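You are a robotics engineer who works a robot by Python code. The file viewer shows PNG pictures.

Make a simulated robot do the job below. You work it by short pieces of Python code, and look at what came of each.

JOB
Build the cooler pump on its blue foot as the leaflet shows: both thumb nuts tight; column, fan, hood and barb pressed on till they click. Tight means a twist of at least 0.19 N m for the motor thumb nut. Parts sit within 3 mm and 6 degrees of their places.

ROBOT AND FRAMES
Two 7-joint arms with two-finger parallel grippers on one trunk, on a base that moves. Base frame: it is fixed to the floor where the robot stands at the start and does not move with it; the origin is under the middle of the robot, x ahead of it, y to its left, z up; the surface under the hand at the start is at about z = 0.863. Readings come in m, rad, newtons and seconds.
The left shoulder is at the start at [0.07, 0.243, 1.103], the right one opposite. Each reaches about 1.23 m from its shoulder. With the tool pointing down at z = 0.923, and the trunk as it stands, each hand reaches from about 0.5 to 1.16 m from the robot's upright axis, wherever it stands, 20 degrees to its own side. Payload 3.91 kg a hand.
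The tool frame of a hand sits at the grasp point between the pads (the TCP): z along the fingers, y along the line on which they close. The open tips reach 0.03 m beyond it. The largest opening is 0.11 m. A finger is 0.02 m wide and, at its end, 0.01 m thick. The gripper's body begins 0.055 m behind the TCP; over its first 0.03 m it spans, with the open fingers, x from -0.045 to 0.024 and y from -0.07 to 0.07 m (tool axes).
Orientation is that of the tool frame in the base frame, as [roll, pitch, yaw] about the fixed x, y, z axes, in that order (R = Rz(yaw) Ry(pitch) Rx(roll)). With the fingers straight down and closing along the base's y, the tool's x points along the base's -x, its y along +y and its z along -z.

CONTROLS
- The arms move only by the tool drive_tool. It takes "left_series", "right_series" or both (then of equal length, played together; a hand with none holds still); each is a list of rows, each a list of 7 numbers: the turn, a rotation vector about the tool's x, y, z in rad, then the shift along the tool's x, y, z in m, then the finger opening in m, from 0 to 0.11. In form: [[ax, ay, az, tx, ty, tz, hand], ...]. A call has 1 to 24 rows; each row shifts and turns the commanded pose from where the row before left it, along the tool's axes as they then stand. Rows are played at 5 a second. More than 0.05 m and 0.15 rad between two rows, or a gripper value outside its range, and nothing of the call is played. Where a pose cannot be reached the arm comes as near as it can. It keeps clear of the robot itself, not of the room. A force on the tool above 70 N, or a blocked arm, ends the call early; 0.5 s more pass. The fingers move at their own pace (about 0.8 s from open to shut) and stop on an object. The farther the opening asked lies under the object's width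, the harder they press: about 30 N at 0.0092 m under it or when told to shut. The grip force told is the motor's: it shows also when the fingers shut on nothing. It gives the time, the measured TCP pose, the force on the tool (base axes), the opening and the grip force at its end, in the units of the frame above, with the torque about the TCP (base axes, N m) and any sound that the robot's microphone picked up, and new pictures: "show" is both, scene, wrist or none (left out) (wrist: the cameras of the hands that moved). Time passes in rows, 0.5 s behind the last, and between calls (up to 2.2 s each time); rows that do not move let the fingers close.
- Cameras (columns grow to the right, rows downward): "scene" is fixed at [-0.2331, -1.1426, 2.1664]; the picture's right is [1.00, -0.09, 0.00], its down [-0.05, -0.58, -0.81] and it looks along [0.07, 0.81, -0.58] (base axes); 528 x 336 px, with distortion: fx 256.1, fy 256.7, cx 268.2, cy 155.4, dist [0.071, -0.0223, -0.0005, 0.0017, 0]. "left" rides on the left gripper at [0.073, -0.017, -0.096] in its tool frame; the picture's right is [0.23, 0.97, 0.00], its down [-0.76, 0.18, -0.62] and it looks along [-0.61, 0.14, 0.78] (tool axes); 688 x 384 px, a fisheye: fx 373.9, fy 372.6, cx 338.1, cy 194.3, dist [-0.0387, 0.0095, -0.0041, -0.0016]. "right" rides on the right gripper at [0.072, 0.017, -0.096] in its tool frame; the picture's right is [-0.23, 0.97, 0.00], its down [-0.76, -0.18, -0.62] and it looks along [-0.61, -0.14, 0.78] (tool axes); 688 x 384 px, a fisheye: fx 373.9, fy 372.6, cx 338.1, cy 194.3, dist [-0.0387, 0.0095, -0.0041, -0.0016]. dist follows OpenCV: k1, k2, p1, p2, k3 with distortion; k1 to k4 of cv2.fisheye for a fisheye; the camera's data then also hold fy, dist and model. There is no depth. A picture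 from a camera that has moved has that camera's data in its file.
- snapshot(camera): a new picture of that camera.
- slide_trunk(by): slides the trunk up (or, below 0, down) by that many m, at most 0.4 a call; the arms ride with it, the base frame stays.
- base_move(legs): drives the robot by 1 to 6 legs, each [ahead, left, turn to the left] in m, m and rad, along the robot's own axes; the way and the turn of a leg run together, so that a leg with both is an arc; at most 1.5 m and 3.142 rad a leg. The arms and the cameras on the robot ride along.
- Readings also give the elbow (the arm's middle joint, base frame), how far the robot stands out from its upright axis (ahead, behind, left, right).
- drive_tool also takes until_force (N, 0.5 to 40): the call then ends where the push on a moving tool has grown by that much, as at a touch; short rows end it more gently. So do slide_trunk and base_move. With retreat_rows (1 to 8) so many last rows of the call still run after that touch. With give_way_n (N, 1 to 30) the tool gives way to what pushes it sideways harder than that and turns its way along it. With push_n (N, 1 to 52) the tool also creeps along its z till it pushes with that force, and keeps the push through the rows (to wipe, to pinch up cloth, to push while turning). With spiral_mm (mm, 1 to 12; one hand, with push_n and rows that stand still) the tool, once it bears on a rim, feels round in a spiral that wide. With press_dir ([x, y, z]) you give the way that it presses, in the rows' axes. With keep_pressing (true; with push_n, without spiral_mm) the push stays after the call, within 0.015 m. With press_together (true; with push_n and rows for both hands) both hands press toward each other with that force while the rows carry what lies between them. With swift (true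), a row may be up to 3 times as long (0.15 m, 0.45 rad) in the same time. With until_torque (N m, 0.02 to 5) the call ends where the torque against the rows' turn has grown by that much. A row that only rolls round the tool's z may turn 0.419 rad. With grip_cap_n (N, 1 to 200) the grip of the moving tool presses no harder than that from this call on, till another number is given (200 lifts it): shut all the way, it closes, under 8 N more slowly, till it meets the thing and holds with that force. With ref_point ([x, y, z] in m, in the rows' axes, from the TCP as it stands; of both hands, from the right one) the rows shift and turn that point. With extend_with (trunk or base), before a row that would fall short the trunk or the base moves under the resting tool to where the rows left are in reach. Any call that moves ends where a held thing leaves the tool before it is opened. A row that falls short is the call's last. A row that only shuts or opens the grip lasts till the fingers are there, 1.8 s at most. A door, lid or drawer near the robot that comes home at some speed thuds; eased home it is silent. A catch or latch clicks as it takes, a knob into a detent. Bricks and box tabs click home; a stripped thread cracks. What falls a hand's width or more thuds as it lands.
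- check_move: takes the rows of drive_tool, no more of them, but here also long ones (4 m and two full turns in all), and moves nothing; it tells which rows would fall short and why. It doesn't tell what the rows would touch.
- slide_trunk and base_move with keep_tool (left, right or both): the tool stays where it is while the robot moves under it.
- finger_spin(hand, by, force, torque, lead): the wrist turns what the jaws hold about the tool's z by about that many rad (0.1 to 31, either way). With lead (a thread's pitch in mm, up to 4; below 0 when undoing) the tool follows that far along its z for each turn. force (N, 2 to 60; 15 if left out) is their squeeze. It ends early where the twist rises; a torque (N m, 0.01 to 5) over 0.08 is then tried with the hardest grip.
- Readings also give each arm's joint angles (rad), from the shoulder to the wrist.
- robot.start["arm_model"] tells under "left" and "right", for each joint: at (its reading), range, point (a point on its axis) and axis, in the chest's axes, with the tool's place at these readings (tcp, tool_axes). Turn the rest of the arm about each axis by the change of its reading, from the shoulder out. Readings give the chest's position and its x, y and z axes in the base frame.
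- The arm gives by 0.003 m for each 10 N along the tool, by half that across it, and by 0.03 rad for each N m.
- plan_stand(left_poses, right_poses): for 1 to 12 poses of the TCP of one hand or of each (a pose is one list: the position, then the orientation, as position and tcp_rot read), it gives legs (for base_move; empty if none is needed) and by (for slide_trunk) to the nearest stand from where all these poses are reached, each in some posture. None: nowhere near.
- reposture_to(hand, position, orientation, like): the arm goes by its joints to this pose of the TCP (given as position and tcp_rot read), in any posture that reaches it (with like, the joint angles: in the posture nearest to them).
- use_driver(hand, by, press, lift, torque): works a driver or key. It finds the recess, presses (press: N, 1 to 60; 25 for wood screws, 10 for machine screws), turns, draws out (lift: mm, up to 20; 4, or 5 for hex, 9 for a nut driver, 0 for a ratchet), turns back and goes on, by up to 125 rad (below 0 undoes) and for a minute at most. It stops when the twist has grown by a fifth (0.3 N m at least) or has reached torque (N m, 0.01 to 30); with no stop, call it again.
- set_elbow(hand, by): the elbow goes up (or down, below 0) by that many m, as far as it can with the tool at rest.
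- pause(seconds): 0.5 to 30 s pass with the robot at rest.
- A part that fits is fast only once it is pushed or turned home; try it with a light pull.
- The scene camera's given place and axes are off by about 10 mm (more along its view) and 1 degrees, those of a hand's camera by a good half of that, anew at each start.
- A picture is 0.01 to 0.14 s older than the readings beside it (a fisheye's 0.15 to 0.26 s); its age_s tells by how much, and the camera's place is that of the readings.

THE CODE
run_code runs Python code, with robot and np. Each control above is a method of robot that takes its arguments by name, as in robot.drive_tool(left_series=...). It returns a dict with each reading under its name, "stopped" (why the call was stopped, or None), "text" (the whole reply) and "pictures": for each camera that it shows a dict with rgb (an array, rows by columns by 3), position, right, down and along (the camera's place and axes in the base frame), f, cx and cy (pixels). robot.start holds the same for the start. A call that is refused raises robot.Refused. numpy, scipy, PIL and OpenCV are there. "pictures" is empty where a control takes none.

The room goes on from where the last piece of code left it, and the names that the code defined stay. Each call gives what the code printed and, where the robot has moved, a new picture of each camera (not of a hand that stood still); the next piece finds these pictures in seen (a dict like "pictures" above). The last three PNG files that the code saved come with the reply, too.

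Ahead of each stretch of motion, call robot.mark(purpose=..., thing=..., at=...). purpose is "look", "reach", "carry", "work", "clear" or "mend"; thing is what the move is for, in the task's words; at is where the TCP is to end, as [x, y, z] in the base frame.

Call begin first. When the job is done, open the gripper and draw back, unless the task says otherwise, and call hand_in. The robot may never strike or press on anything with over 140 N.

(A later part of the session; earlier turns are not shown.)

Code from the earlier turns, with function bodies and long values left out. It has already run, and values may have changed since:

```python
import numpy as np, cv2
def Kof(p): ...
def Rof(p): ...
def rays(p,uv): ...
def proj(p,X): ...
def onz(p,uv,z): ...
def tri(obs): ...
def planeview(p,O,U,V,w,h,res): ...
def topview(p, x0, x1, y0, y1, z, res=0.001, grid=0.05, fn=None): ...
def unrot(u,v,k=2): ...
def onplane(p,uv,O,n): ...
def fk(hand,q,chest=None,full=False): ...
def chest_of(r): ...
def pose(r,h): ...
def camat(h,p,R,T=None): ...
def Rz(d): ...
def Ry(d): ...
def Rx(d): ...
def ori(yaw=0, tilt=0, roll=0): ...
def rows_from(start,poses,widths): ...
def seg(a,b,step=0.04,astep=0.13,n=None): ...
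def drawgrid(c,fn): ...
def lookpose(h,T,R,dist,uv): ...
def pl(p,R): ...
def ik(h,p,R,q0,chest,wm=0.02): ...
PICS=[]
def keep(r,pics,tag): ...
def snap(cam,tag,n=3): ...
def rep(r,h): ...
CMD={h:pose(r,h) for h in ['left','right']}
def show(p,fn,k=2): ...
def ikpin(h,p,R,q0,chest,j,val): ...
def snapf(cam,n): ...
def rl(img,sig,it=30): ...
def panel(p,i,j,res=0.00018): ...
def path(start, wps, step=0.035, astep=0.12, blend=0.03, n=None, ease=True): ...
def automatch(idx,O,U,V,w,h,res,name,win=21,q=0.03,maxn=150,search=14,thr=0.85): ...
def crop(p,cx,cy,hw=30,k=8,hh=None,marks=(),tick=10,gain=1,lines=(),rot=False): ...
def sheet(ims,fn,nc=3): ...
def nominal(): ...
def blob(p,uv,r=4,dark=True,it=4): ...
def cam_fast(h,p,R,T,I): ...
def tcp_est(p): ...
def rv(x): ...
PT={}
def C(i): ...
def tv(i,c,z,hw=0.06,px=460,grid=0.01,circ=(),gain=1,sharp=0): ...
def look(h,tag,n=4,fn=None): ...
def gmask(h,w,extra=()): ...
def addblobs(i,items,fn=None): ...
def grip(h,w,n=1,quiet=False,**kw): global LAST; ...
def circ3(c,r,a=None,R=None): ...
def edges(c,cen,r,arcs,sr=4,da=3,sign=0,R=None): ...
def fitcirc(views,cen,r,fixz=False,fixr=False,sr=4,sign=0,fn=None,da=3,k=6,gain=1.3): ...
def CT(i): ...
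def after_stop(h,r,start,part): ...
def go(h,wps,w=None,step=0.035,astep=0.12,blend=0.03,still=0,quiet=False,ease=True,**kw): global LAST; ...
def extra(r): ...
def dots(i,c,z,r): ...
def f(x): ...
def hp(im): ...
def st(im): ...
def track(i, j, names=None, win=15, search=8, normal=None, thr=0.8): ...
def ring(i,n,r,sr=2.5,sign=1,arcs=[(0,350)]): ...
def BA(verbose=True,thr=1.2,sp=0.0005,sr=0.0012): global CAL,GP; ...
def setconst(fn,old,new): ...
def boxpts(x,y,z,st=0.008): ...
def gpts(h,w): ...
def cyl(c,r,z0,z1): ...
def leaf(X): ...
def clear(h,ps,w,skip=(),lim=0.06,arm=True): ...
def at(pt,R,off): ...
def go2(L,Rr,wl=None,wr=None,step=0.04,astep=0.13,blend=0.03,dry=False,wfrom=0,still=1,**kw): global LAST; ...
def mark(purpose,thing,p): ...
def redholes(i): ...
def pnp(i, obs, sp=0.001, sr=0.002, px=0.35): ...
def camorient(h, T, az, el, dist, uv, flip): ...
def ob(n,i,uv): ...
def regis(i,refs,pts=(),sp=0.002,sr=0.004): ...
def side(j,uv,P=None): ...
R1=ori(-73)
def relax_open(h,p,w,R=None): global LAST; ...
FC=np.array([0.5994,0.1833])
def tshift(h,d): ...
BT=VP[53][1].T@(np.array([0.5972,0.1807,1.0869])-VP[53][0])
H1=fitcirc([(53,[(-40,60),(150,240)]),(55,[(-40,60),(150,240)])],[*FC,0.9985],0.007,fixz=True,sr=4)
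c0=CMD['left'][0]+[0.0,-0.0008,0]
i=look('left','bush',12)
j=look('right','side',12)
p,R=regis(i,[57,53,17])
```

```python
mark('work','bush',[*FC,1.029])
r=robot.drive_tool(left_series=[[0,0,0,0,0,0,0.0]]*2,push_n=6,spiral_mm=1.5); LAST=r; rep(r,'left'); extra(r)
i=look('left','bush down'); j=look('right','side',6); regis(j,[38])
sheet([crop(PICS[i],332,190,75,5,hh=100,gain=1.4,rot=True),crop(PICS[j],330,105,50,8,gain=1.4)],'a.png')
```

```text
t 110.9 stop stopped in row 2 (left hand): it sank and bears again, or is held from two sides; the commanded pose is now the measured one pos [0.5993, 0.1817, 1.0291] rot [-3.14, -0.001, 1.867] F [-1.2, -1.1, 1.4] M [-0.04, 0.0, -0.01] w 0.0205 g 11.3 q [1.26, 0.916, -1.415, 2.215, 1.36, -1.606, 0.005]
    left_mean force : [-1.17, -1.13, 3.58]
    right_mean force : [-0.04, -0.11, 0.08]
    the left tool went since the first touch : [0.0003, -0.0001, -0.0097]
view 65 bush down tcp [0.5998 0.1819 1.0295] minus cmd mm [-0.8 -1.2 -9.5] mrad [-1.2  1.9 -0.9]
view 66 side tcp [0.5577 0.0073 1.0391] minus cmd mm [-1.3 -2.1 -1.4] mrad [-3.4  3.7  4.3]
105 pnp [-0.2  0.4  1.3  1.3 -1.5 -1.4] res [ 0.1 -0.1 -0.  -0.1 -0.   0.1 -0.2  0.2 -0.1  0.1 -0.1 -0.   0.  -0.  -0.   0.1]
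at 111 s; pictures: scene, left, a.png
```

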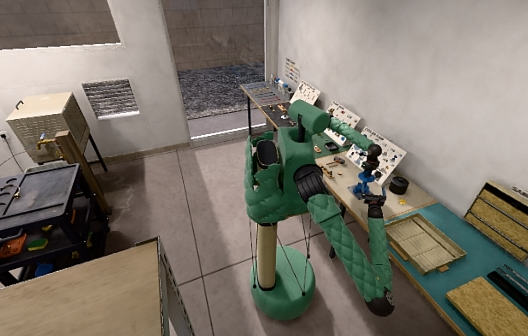

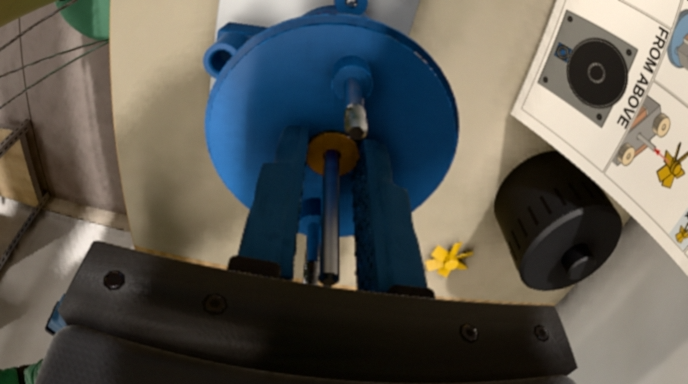

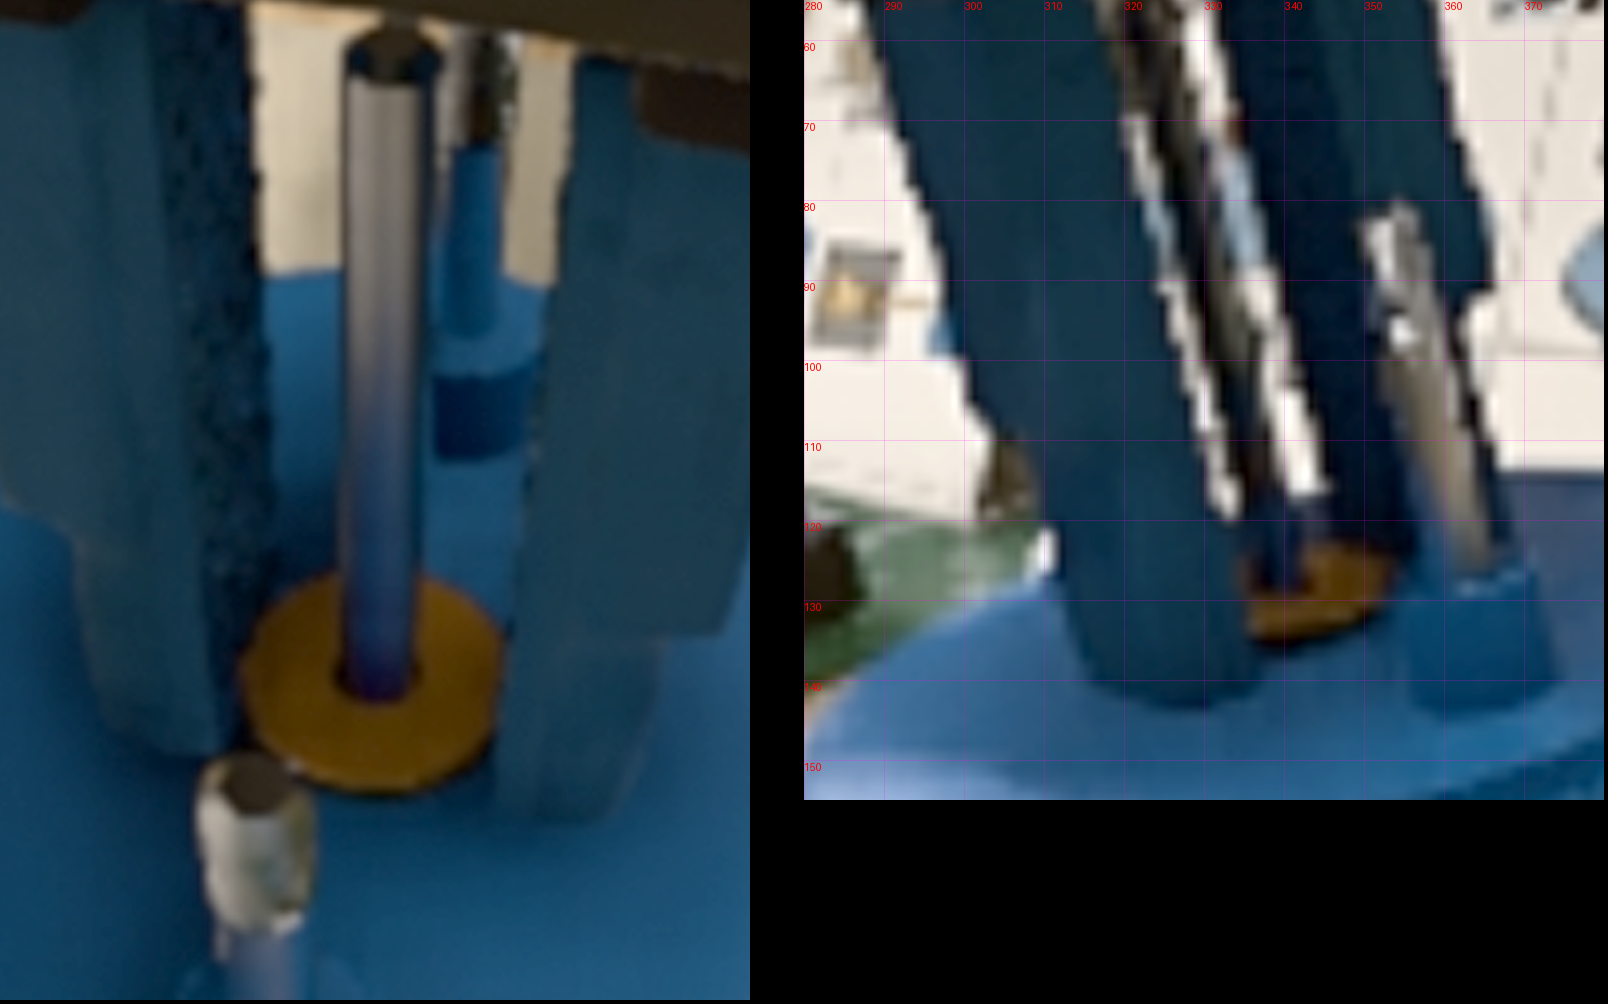

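```python
CMD['left']=tcp_est(PICS[65])
mark('clear','bush',[*FC,1.12])
r=grip('left',0.036)
j=look('right','bush seated',6); regis(j,[38])
pS=np.array([0.3775,0.4714,0.922])
mark('reach','black ring',pS-[0,0,0.017])
wps=[([0.5995,0.184,1.125],R1),([0.52,0.39,1.09],R1),([0.39,0.47,0.975],R1),(pS,R1)]
r=go2(wps,None,wl=0.04,wfrom=4,blend=0.02,still=2)
i=look('left','over ring'); k=look('right','side',6); regis(k,[38])
x=fitcirc([(i,[(-160,10)])],[*pS[:2],0.8775],0.012,fixz=True,sr=5); p,R=tcp_est(PICS[i]); print(R.T@(x[:3]-p))
sheet([crop(PICS[i],332,135,60,6,rot=True,gain=1.4),crop(PICS[k],335,100,55,7,gain=1.3)],'a.png')
```

```text
t 111.4 stop None pos [0.5994, 0.1819, 1.0292] rot [-3.14, -0.001, 1.865] F [-1.1, -0.9, 1.5] M [-0.03, -0.03, -0.04] w 0.0351 g 0.0 q [1.26, 0.916, -1.415, 2.215, 1.36, -1.606, 0.003]
    left_mean force : [-0.95, -0.93, 0.97]
    right_mean force : [0.14, -0.17, -0.07]
view 67 bush seated tcp [0.5575 0.0073 1.0392] minus cmd mm [-1.4 -2.1 -1.3] mrad [-3.4  3.6  4.2]
98 pnp [-0.3  0.2  1.3  1.9 -2.2 -1.2] res [ 0.2 -0.3 -0.  -0.1 -0.  -0.1 -0.2  0.4 -0.   0.1 -0.   0.   0.  -0.   0.   0.2]
t 116.1 stop None pos [0.3799, 0.4712, 0.9208] rot [-3.14, 0.0, 1.867] F [0.6, -0.8, -0.3] M [-0.03, 0.0, 0.0] w 0.0406 g 0.0 q [1.014, 1.686, -1.602, 2.44, 1.138, -1.154, -0.429]
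    left_mean force : [-0.15, -0.09, -0.05]
    right_mean force : [0.11, 0.17, 0.35]
view 68 over ring tcp [0.3783 0.4714 0.9211] minus cmd mm [ 0.8  0.  -0.9] mrad [-1.4  1.7 -0. ]
view 69 side tcp [0.5574 0.0079 1.0402] minus cmd mm [-1.6 -1.5 -0.3] mrad [-4.6  3.5  3. ]
91 pnp [ 0.3  0.3  0.6  1.6 -1.6  1.6] res [-0.  -0.  -0.  -0.1 -0.1  0.4 -0.1  0.1  0.1 -0.   0.  -0.3  0.2  0.1  0.1 -0. ]
circle [0.3775 0.4715 0.8775 0.0129] n [57] rms px 0.21
[ 0.0003 -0.0008  0.0436]
at 116 s; pictures: scene, left, a.png
```

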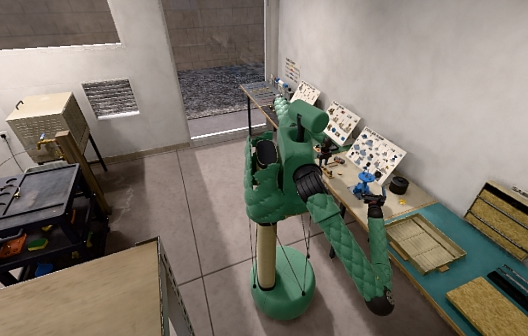

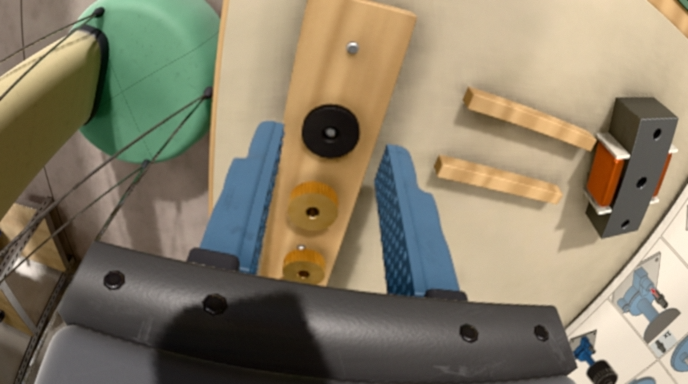

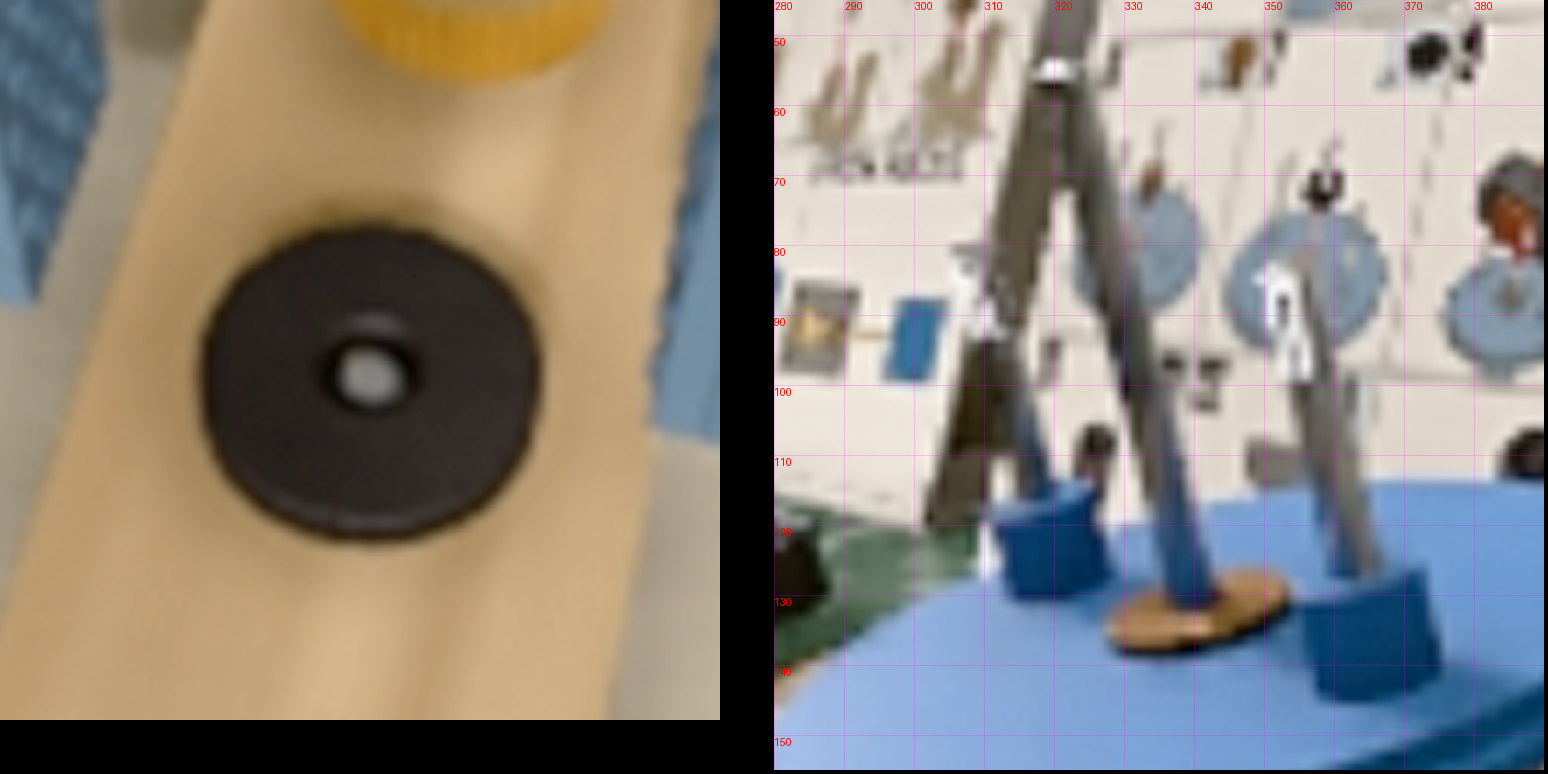

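```python
print('flange top',side(69,(340.4,131.5)),'shaft',side(69,(320.2,53.8)))
r=go('left',[(tshift('left',[0.0003,-0.0008,0.008]),None),(tshift('left',[0.0003,-0.0008,0.019]),None)],w=0.036,step=0.004,blend=0.001,until_force=2.5)
r=grip('left',0.0,grip_cap_n=12)
i=look('left','ring gripped')
ims=addblobs(68,[('st_c',None,8),('st_l',None,8),('st_r',None,7),('nutA',None,8),('nutB',None,8)])
sheet([crop(PICS[i],332,160,45,8,gain=1.4)],'a.png')
```

```text
flange top [0.5986 0.1833 1.0018] shaft [0.5977 0.1835 1.0671]
t 118.0 stop stopped in row 6 (left hand): the force on the tool changed by as much as was asked; the commanded pose now lies on the row's line, as far along as the tool got pos [0.3772, 0.4719, 0.9025] rot [-3.14, -0.001, 1.867] F [0.0, 0.9, 1.6] M [0.04, -0.03, 0.01] w 0.0367 g 0.0 q [0.99, 1.667, -1.62, 2.421, 1.103, -1.129, -0.415]
   err mm [ 0.6  0.4 -0.5] deg [ 0.03  0.1  -0.03]
t 119.0 stop None pos [0.3776, 0.4715, 0.9026] rot [3.138, -0.003, 1.867] F [-0.1, -0.2, 0.1] M [0.01, -0.03, 0.0] w 0.0243 g 11.8 q [0.988, 1.665, -1.618, 2.424, 1.094, -1.133, -0.408]
    left_mean force : [-0.27, 0.2, 0.61]
    right_mean force : [-0.09, 0.21, -0.12]
view 70 ring gripped tcp [0.3779 0.472  0.9027] minus cmd mm [1.2 0.5 0.2] mrad [ 3.9 -1.1  0.2]
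at 119 s; pictures: scene, left, a.png
```

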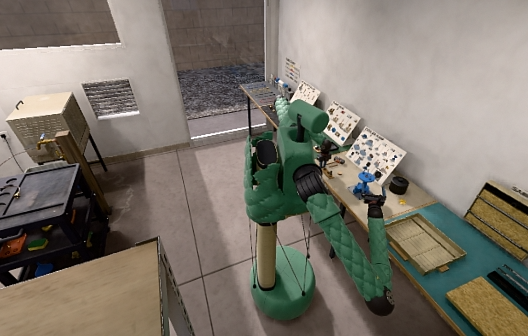

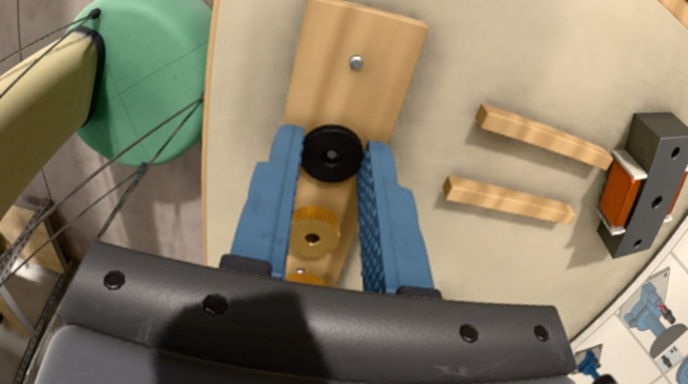

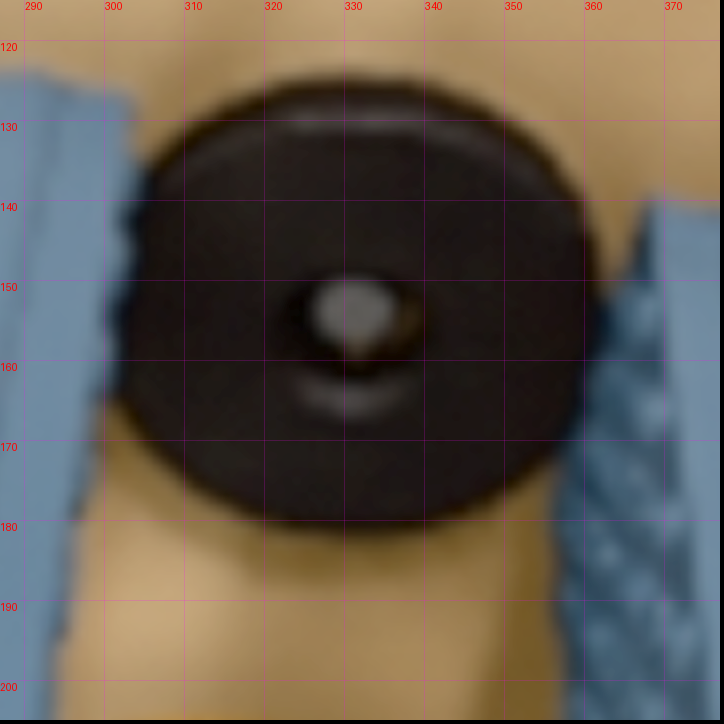

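```python
PICS[65]['mask']=PICS[53]['mask']; regis(65,[57,53,17])
ST,e=tri([(C(65),(407-391/5-.1,290-42/5-.1)),(C(69),(320.2,53.8))]); print(ST,e)
RT=onz(CT(70),(331.3,155.8),0.0256); print(RT); RT[2]=0.0298
pT=at(ST+[0,0.001,0.008],R1,RT)
mark('carry','black ring',[*FC,1.032])
wps=[(CMD['left'][0]+[0,0,0.04],None),([0.52,0.39,1.09],None),(pT+[-0.002,0.012,0.028],None),(pT,None)]
r=go2(wps,None,blend=0.015,step=0.032,still=2)
i=look('left','ring over shaft'); j=look('right','side',6); regis(j,[38]); PICS[i]['mask']=gmask('left',0.025); p,R=regis(i,[53,57]); print(p+R@RT-ST)
sheet([crop(PICS[i],332,130,55,7,hh=65,gain=1.6),crop(PICS[j],318,55,35,12,gain=1.4,marks=proj(C(j),[ST,p+R@RT]))],'a.png')
```

```text
41 pnp [ 0.3 -0.1 -0.2  0.5  0.3  0.5] res [ 0.1 -0.1 -0.1 -0.3  0.1 -0.1 -0.2 -0.1  0.1  0.1  0.   0.   0.1  0.1  0.2 -0.1]
[0.5987 0.1839 1.0677] [[-2.4, -3.0], [0.9, -1.0]]
[0.0004 0.     0.0256]
t 123.1 stop None pos [0.5994, 0.1842, 1.1065] rot [3.139, 0.004, 1.868] F [-0.6, 0.6, 0.2] M [-0.02, -0.01, -0.03] w 0.0242 g 11.6 q [1.328, 0.92, -1.328, 2.238, 1.473, -1.693, 0.019]
    left_mean force : [-0.5, -0.39, 0.33]
    right_mean force : [-0.1, 0.32, -0.2]
view 71 ring over shaft tcp [0.5994 0.1847 1.1063] minus cmd mm [0.7 0.2 0.9] mrad [-3.1 -4.3  0.2]
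view 72 side tcp [0.5573 0.0067 1.0406] minus cmd mm [-1.6 -2.7  0.1] mrad [-3.2  3.2  2.9]
91 pnp [-0.3  0.6  0.2  0.9 -2.1  0.9] res [-0.1 -0.1 -0.  -0.2 -0.1  0.3  0.1  0.   0.   0.1  0.2  0.1  0.   0.1 -0.1 -0.1]
55 pnp [ 0.4 -0.1  0.3  0.6 -1.2  0.1] res [ 0.  -0.1 -0.1 -0.2  0.1 -0.1 -0.2 -0.1  0.1  0.1  0.1  0.   0.1  0.2  0.2 -0.1]
[0.0012 0.001  0.0092]
at 123 s; pictures: scene, left, a.png
```

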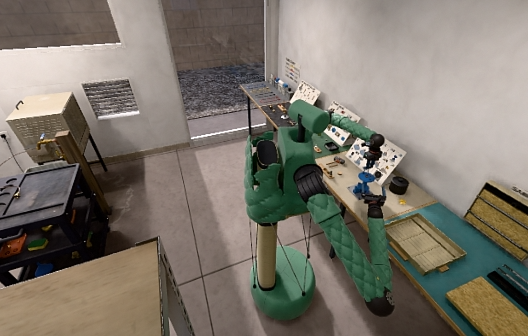

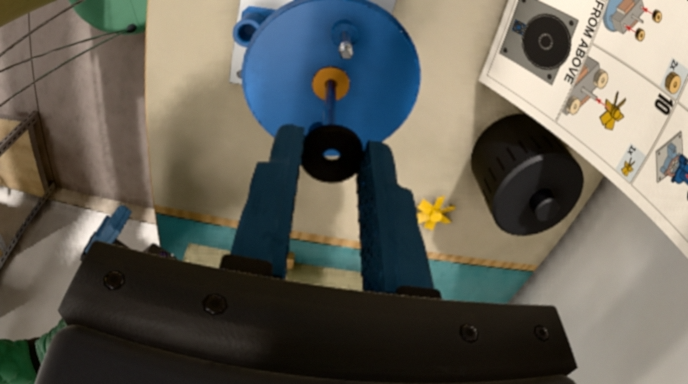

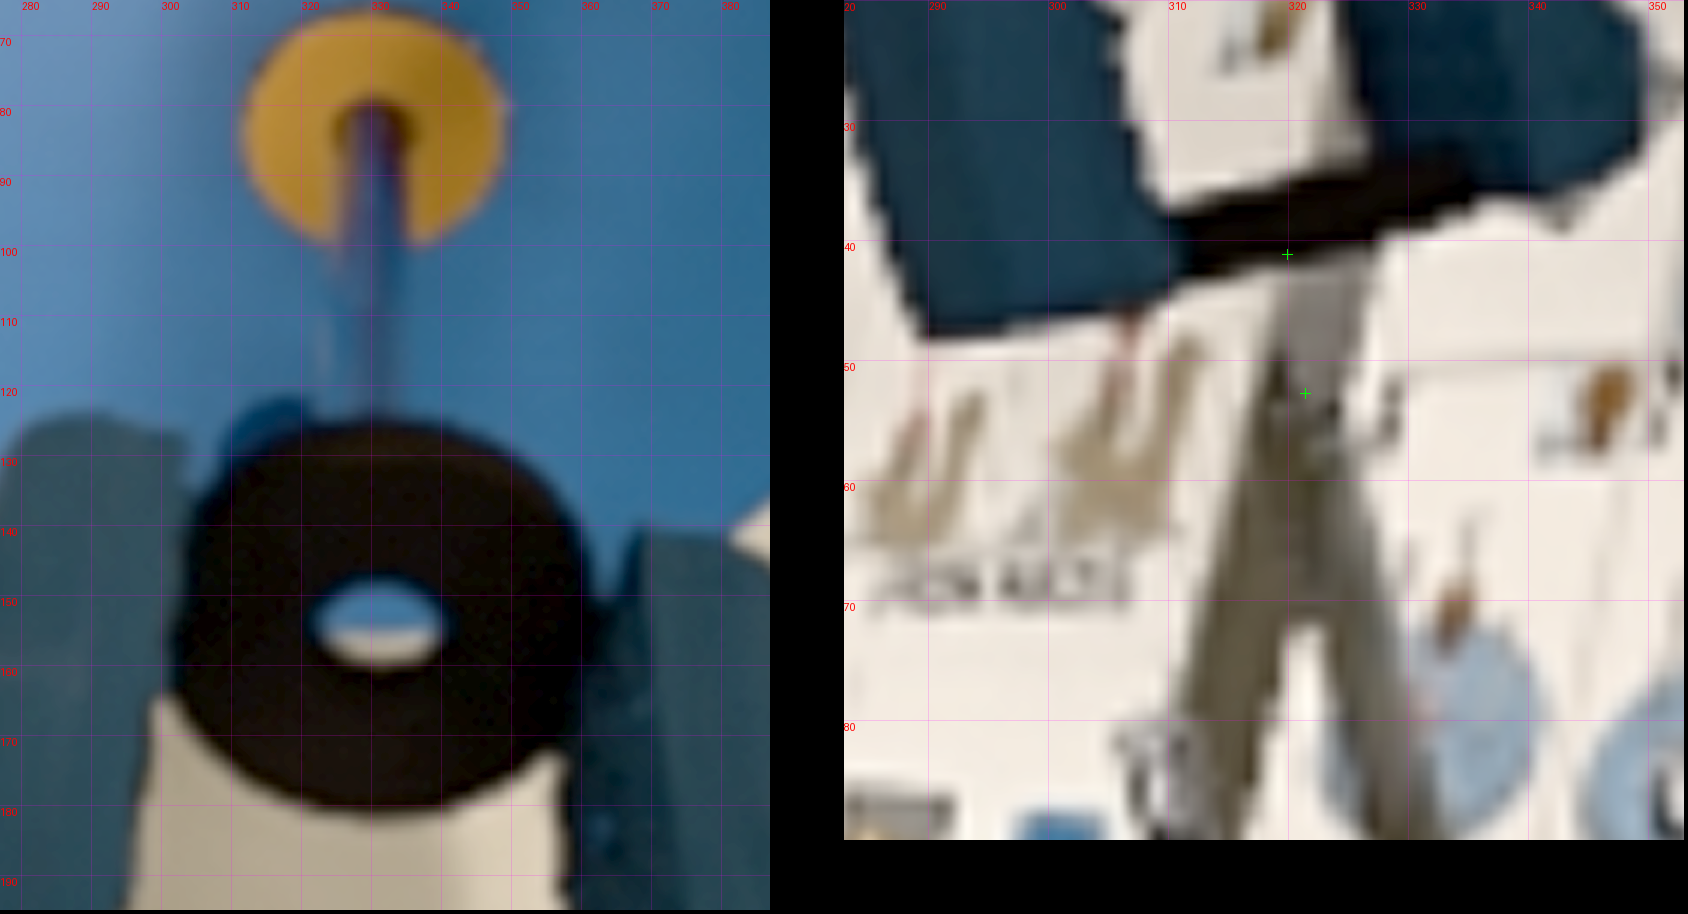

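```python
c0=CMD['left'][0]+[-0.002,-0.0016,0]
r=go('left',[(c0-[0,0,0.004],None),(c0-[0,0,0.019],None)],step=0.0025,blend=0.001,until_force=2.5,ease=False)
if not r['stopped']:
    r=go('left',[(c0+[0.0008,-0.0002,-0.078],None)],step=0.005,blend=0.001,until_force=2.5)
i=look('left','ring down'); j=look('right','side',6); regis(j,[38])
sheet([crop(PICS[i],332,190,75,5,hh=100,gain=1.4,rot=True),crop(PICS[j],330,95,60,8,gain=1.4)],'a.png')
```

```text
t 125.3 stop None pos [0.5973, 0.1822, 1.0868] rot [3.139, 0.004, 1.868] F [0.4, 0.2, 0.2] M [-0.01, -0.03, 0.01] w 0.0242 g 11.8 q [1.302, 0.92, -1.342, 2.239, 1.44, -1.676, 0.021]
   err mm [ 0.6 -0.7  0.3] deg [-0.18 -0.21  0.03]
t 128.7 stop stopped in row 14 (left hand): the force on the tool changed by as much as was asked; the commanded pose now lies on the row's line, as far along as the tool got pos [0.5976, 0.1822, 1.0323] rot [3.139, 0.004, 1.868] F [0.4, -0.2, 1.4] M [-0.05, -0.01, -0.01] w 0.0242 g 11.7 q [1.244, 0.922, -1.395, 2.224, 1.353, -1.614, 0.003]
   err mm [ 0.1 -0.5  4.8] deg [-0.18 -0.21  0.03]
view 73 ring down tcp [0.5981 0.1828 1.0323] minus cmd mm [0.6 0.  0. ] mrad [-3.1 -4.2 -0.4]
view 74 side tcp [0.5576 0.0067 1.0405] minus cmd mm [-1.4 -2.7 -0. ] mrad [-3.   3.4  3.6]
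108 pnp [-0.1  1.  -0.1  0.8 -1.1 -0.8] res [ 0.1 -0.2 -0.  -0.1 -0.   0.  -0.2  0.2 -0.   0.1 -0.1 -0.   0.1 -0.  -0.1  0.1]
at 129 s; pictures: scene, left, a.png
```

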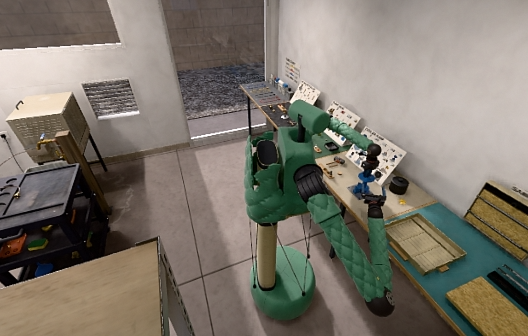

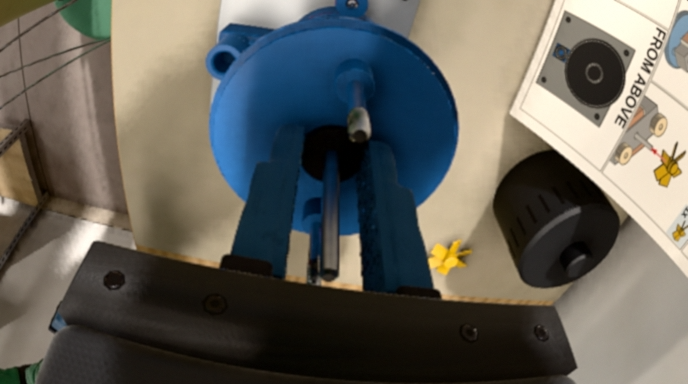

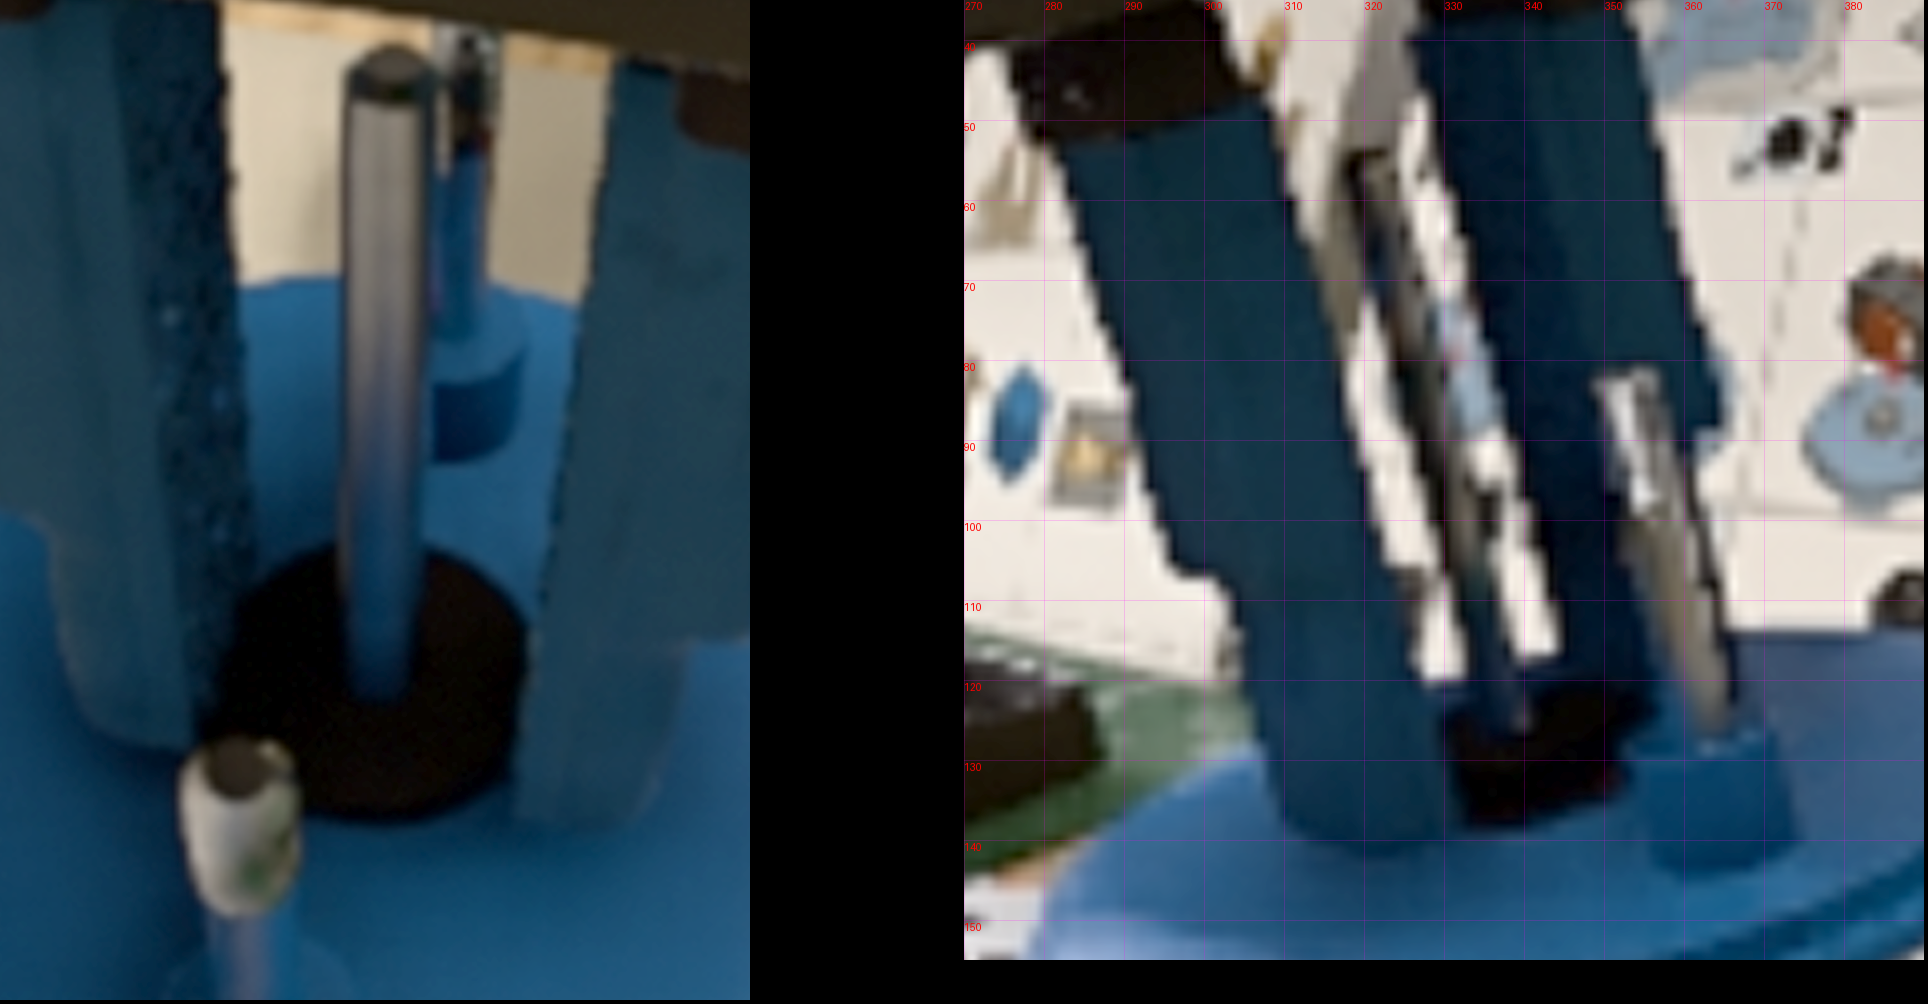

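```python
M0=PT['st_c'][0]
sheet([tv(k,M0[:2],0.887,0.06,460) for k in (2,4,41)]+[crop(PICS[68],632,168,55,4,hh=80,gain=1.3,rot=True),crop(PICS[37],565,215,50,6,rot=True),crop(PICS[38],272,155,28,10)],'a.png')
PICS[73]['mask']=PICS[71]['mask']; regis(73,[57,53,17])
SL=tri([(C(63),(352.4,117.2)),(C(59),(352,118.5)),(C(71),blob(PICS[71],(347,49),7,False)),(C(69),(308,80.5))]); print(SL)
sheet([crop(PICS[73],359,136,16,12),crop(PICS[71],347,49,16,12),crop(PICS[57],311,264,16,12,gain=1.5),crop(PICS[69],308,84,12,16),crop(PICS[74],353,84,12,16),crop(PICS[58],353,84,12,16)],'b.png')
```

```text
41 pnp [ 0.1  0.2 -0.5  0.5  0.5  0.8] res [ 0.  -0.1 -0.2 -0.3  0.1 -0.  -0.2 -0.1  0.1  0.1 -0.   0.   0.1  0.1  0.2 -0.1]
(array([0.5884, 0.2157, 1.0446]), [[0.0, -4.4], [-0.7, -4.4], [0.8, 5.5], [-0.4, -0.4]])
at 129 s; pictures: a.png, b.png
```

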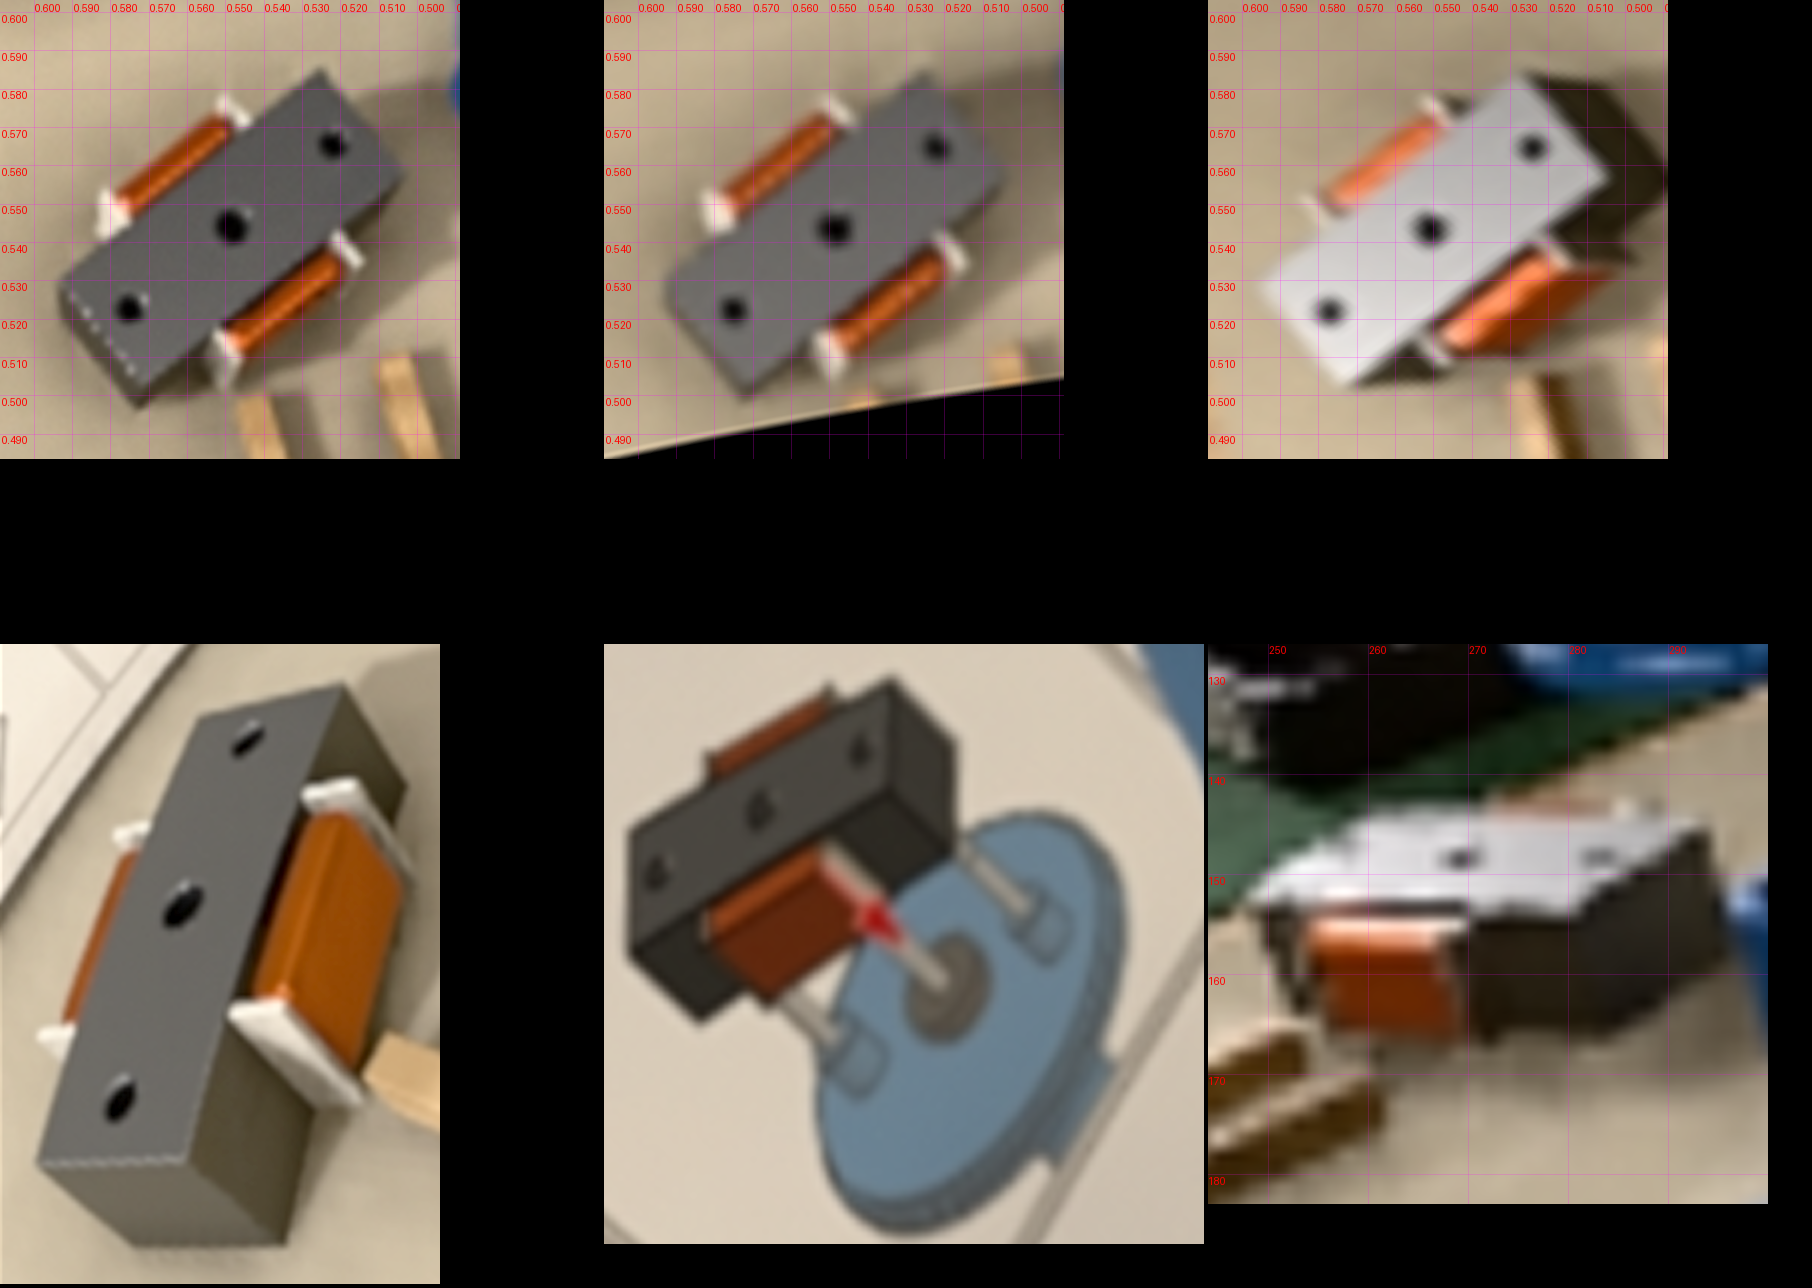

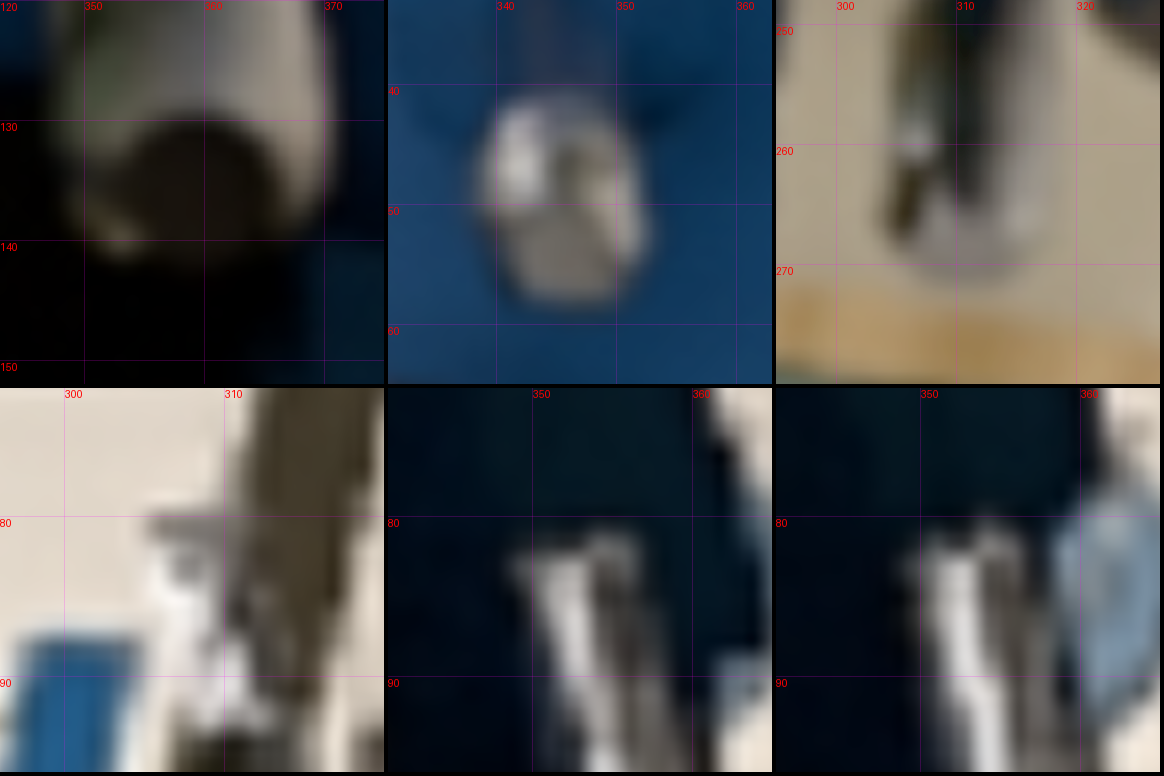

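```python
SL=tri([(C(63),(354.3,117.2)),(C(59),(352,118.5)),(C(73),(359.3,136)),(C(71),(345.8,54.3)),(C(69),(308,80.7))]); SR=tri([(C(57),(311,268.3)),(C(74),(352.6,81.6))]); print(SL,SR,(SL[0]+SR[0])/2,np.linalg.norm(SL[0]-SR[0])); d=SR[0]-SL[0]; print(np.degrees(np.arctan2(d[1],d[0])))
print('rail end',tri([(C(2),unrot(867,694)),(C(7),unrot(493,392))]))
mark('clear','black ring',[*FC,1.12])
r=grip('left',0.038)
RM=ori(-51.05); pM=np.array([M0[0]-0.0005,M0[1],0.932])
mark('reach','motor',pM-[0,0,0.03])
wps=[([0.598,0.184,1.125],None),([0.565,0.40,1.09],ori(-60)),(pM+[0,-0.01,0.05],RM),(pM,RM)]
ps=go2(wps,None,dry=True,blend=0.02,still=2)['left']; clear('left',ps,0.064)
r=go2(wps,None,wl=0.064,wfrom=4,blend=0.02,still=2)
i=look('left','over motor',fn='b.png'); k=look('right','side',6); regis(k,[38])
p,R=tcp_est(PICS[i])
for n in ['st_l','st_c','st_r']:
    uv=blob(PICS[i],proj(C(i),PT[n][0])[0],12); print(n,uv,R.T@(onz(C(i),uv,0.889)-p))
sheet([crop(PICS[k],335,100,55,7,gain=1.3)],'a.png')
```

```text
(array([0.5894, 0.2149, 1.0445]), [[-0.4, -0.8], [0.8, -0.9], [-1.4, -1.2], [-1.1, 0.4], [1.0, -0.7]]) (array([0.6088, 0.1505, 1.045 ]), [[-0.2, -0.2], [0.1, -0.1]]) [0.5991 0.1827 1.0447] 0.06721356143123727
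-73.1908607268571
rail end (array([0.5048, 0.5352, 0.8721]), [[0.1, -0.6], [-0.0, 0.6]])
t 129.3 stop None pos [0.5979, 0.182, 1.0323] rot [3.139, 0.005, 1.868] F [0.2, -0.2, -0.2] M [-0.03, 0.0, 0.0] w 0.0381 g 0.1 q [1.244, 0.92, -1.395, 2.222, 1.353, -1.614, 0.005]
    left_mean force : [-0.09, -0.47, 0.52]
    right_mean force : [0.09, -0.21, 0.18]
every row is in reach
left clearances {('fingers', 'shaft'): (0.0271, 0.0), ('fingers', 'column'): (0.0219, 0.0), ('body', 'shaft'): (0.0414, 0.0), ('fingers', 'motor'): (0.012, 0.95), ('fingers', 'table'): (0.038, 0.95)} q end [ 0.74  1.51 -1.12  2.06  1.35 -1.26 -0.31]
t 132.9 stop None pos [0.5435, 0.5504, 0.9317] rot [-3.141, 0.001, 2.255] F [0.0, 0.0, 0.5] M [0.01, 0.02, 0.0] w 0.0644 g 0.0 q [0.995, 1.524, -1.379, 2.082, 1.347, -1.248, -0.293]
    left_mean force : [0.24, -0.2, 0.03]
    right_mean force : [0.18, 0.46, 0.25]
view 75 over motor tcp [0.5433 0.5506 0.932 ] minus cmd mm [0.6 1.6 0. ] mrad [-0.6  0.1  4.8]
view 76 side tcp [0.5572 0.0088 1.0407] minus cmd mm [-1.7 -0.7  0.2] mrad [-3.7  3.2  2.5]
106 pnp [ 0.6  0.2 -0.6  0.8 -1.5  0.5] res [ 0.2 -0.2 -0.1 -0.1 -0.1  0.1 -0.2  0.3 -0.2  0.2 -0.1  0.   0.1 -0.1 -0.  -0. ]
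st_l [345.9031  66.1178] [ 0.0332 -0.0014  0.043 ]
st_c [327.6675 136.4675] [-0.001  -0.0016  0.043 ]
st_r [312.901  194.7253] [-0.0352 -0.0019  0.043 ]
at 133 s; pictures: scene, left, b.png, a.png
```

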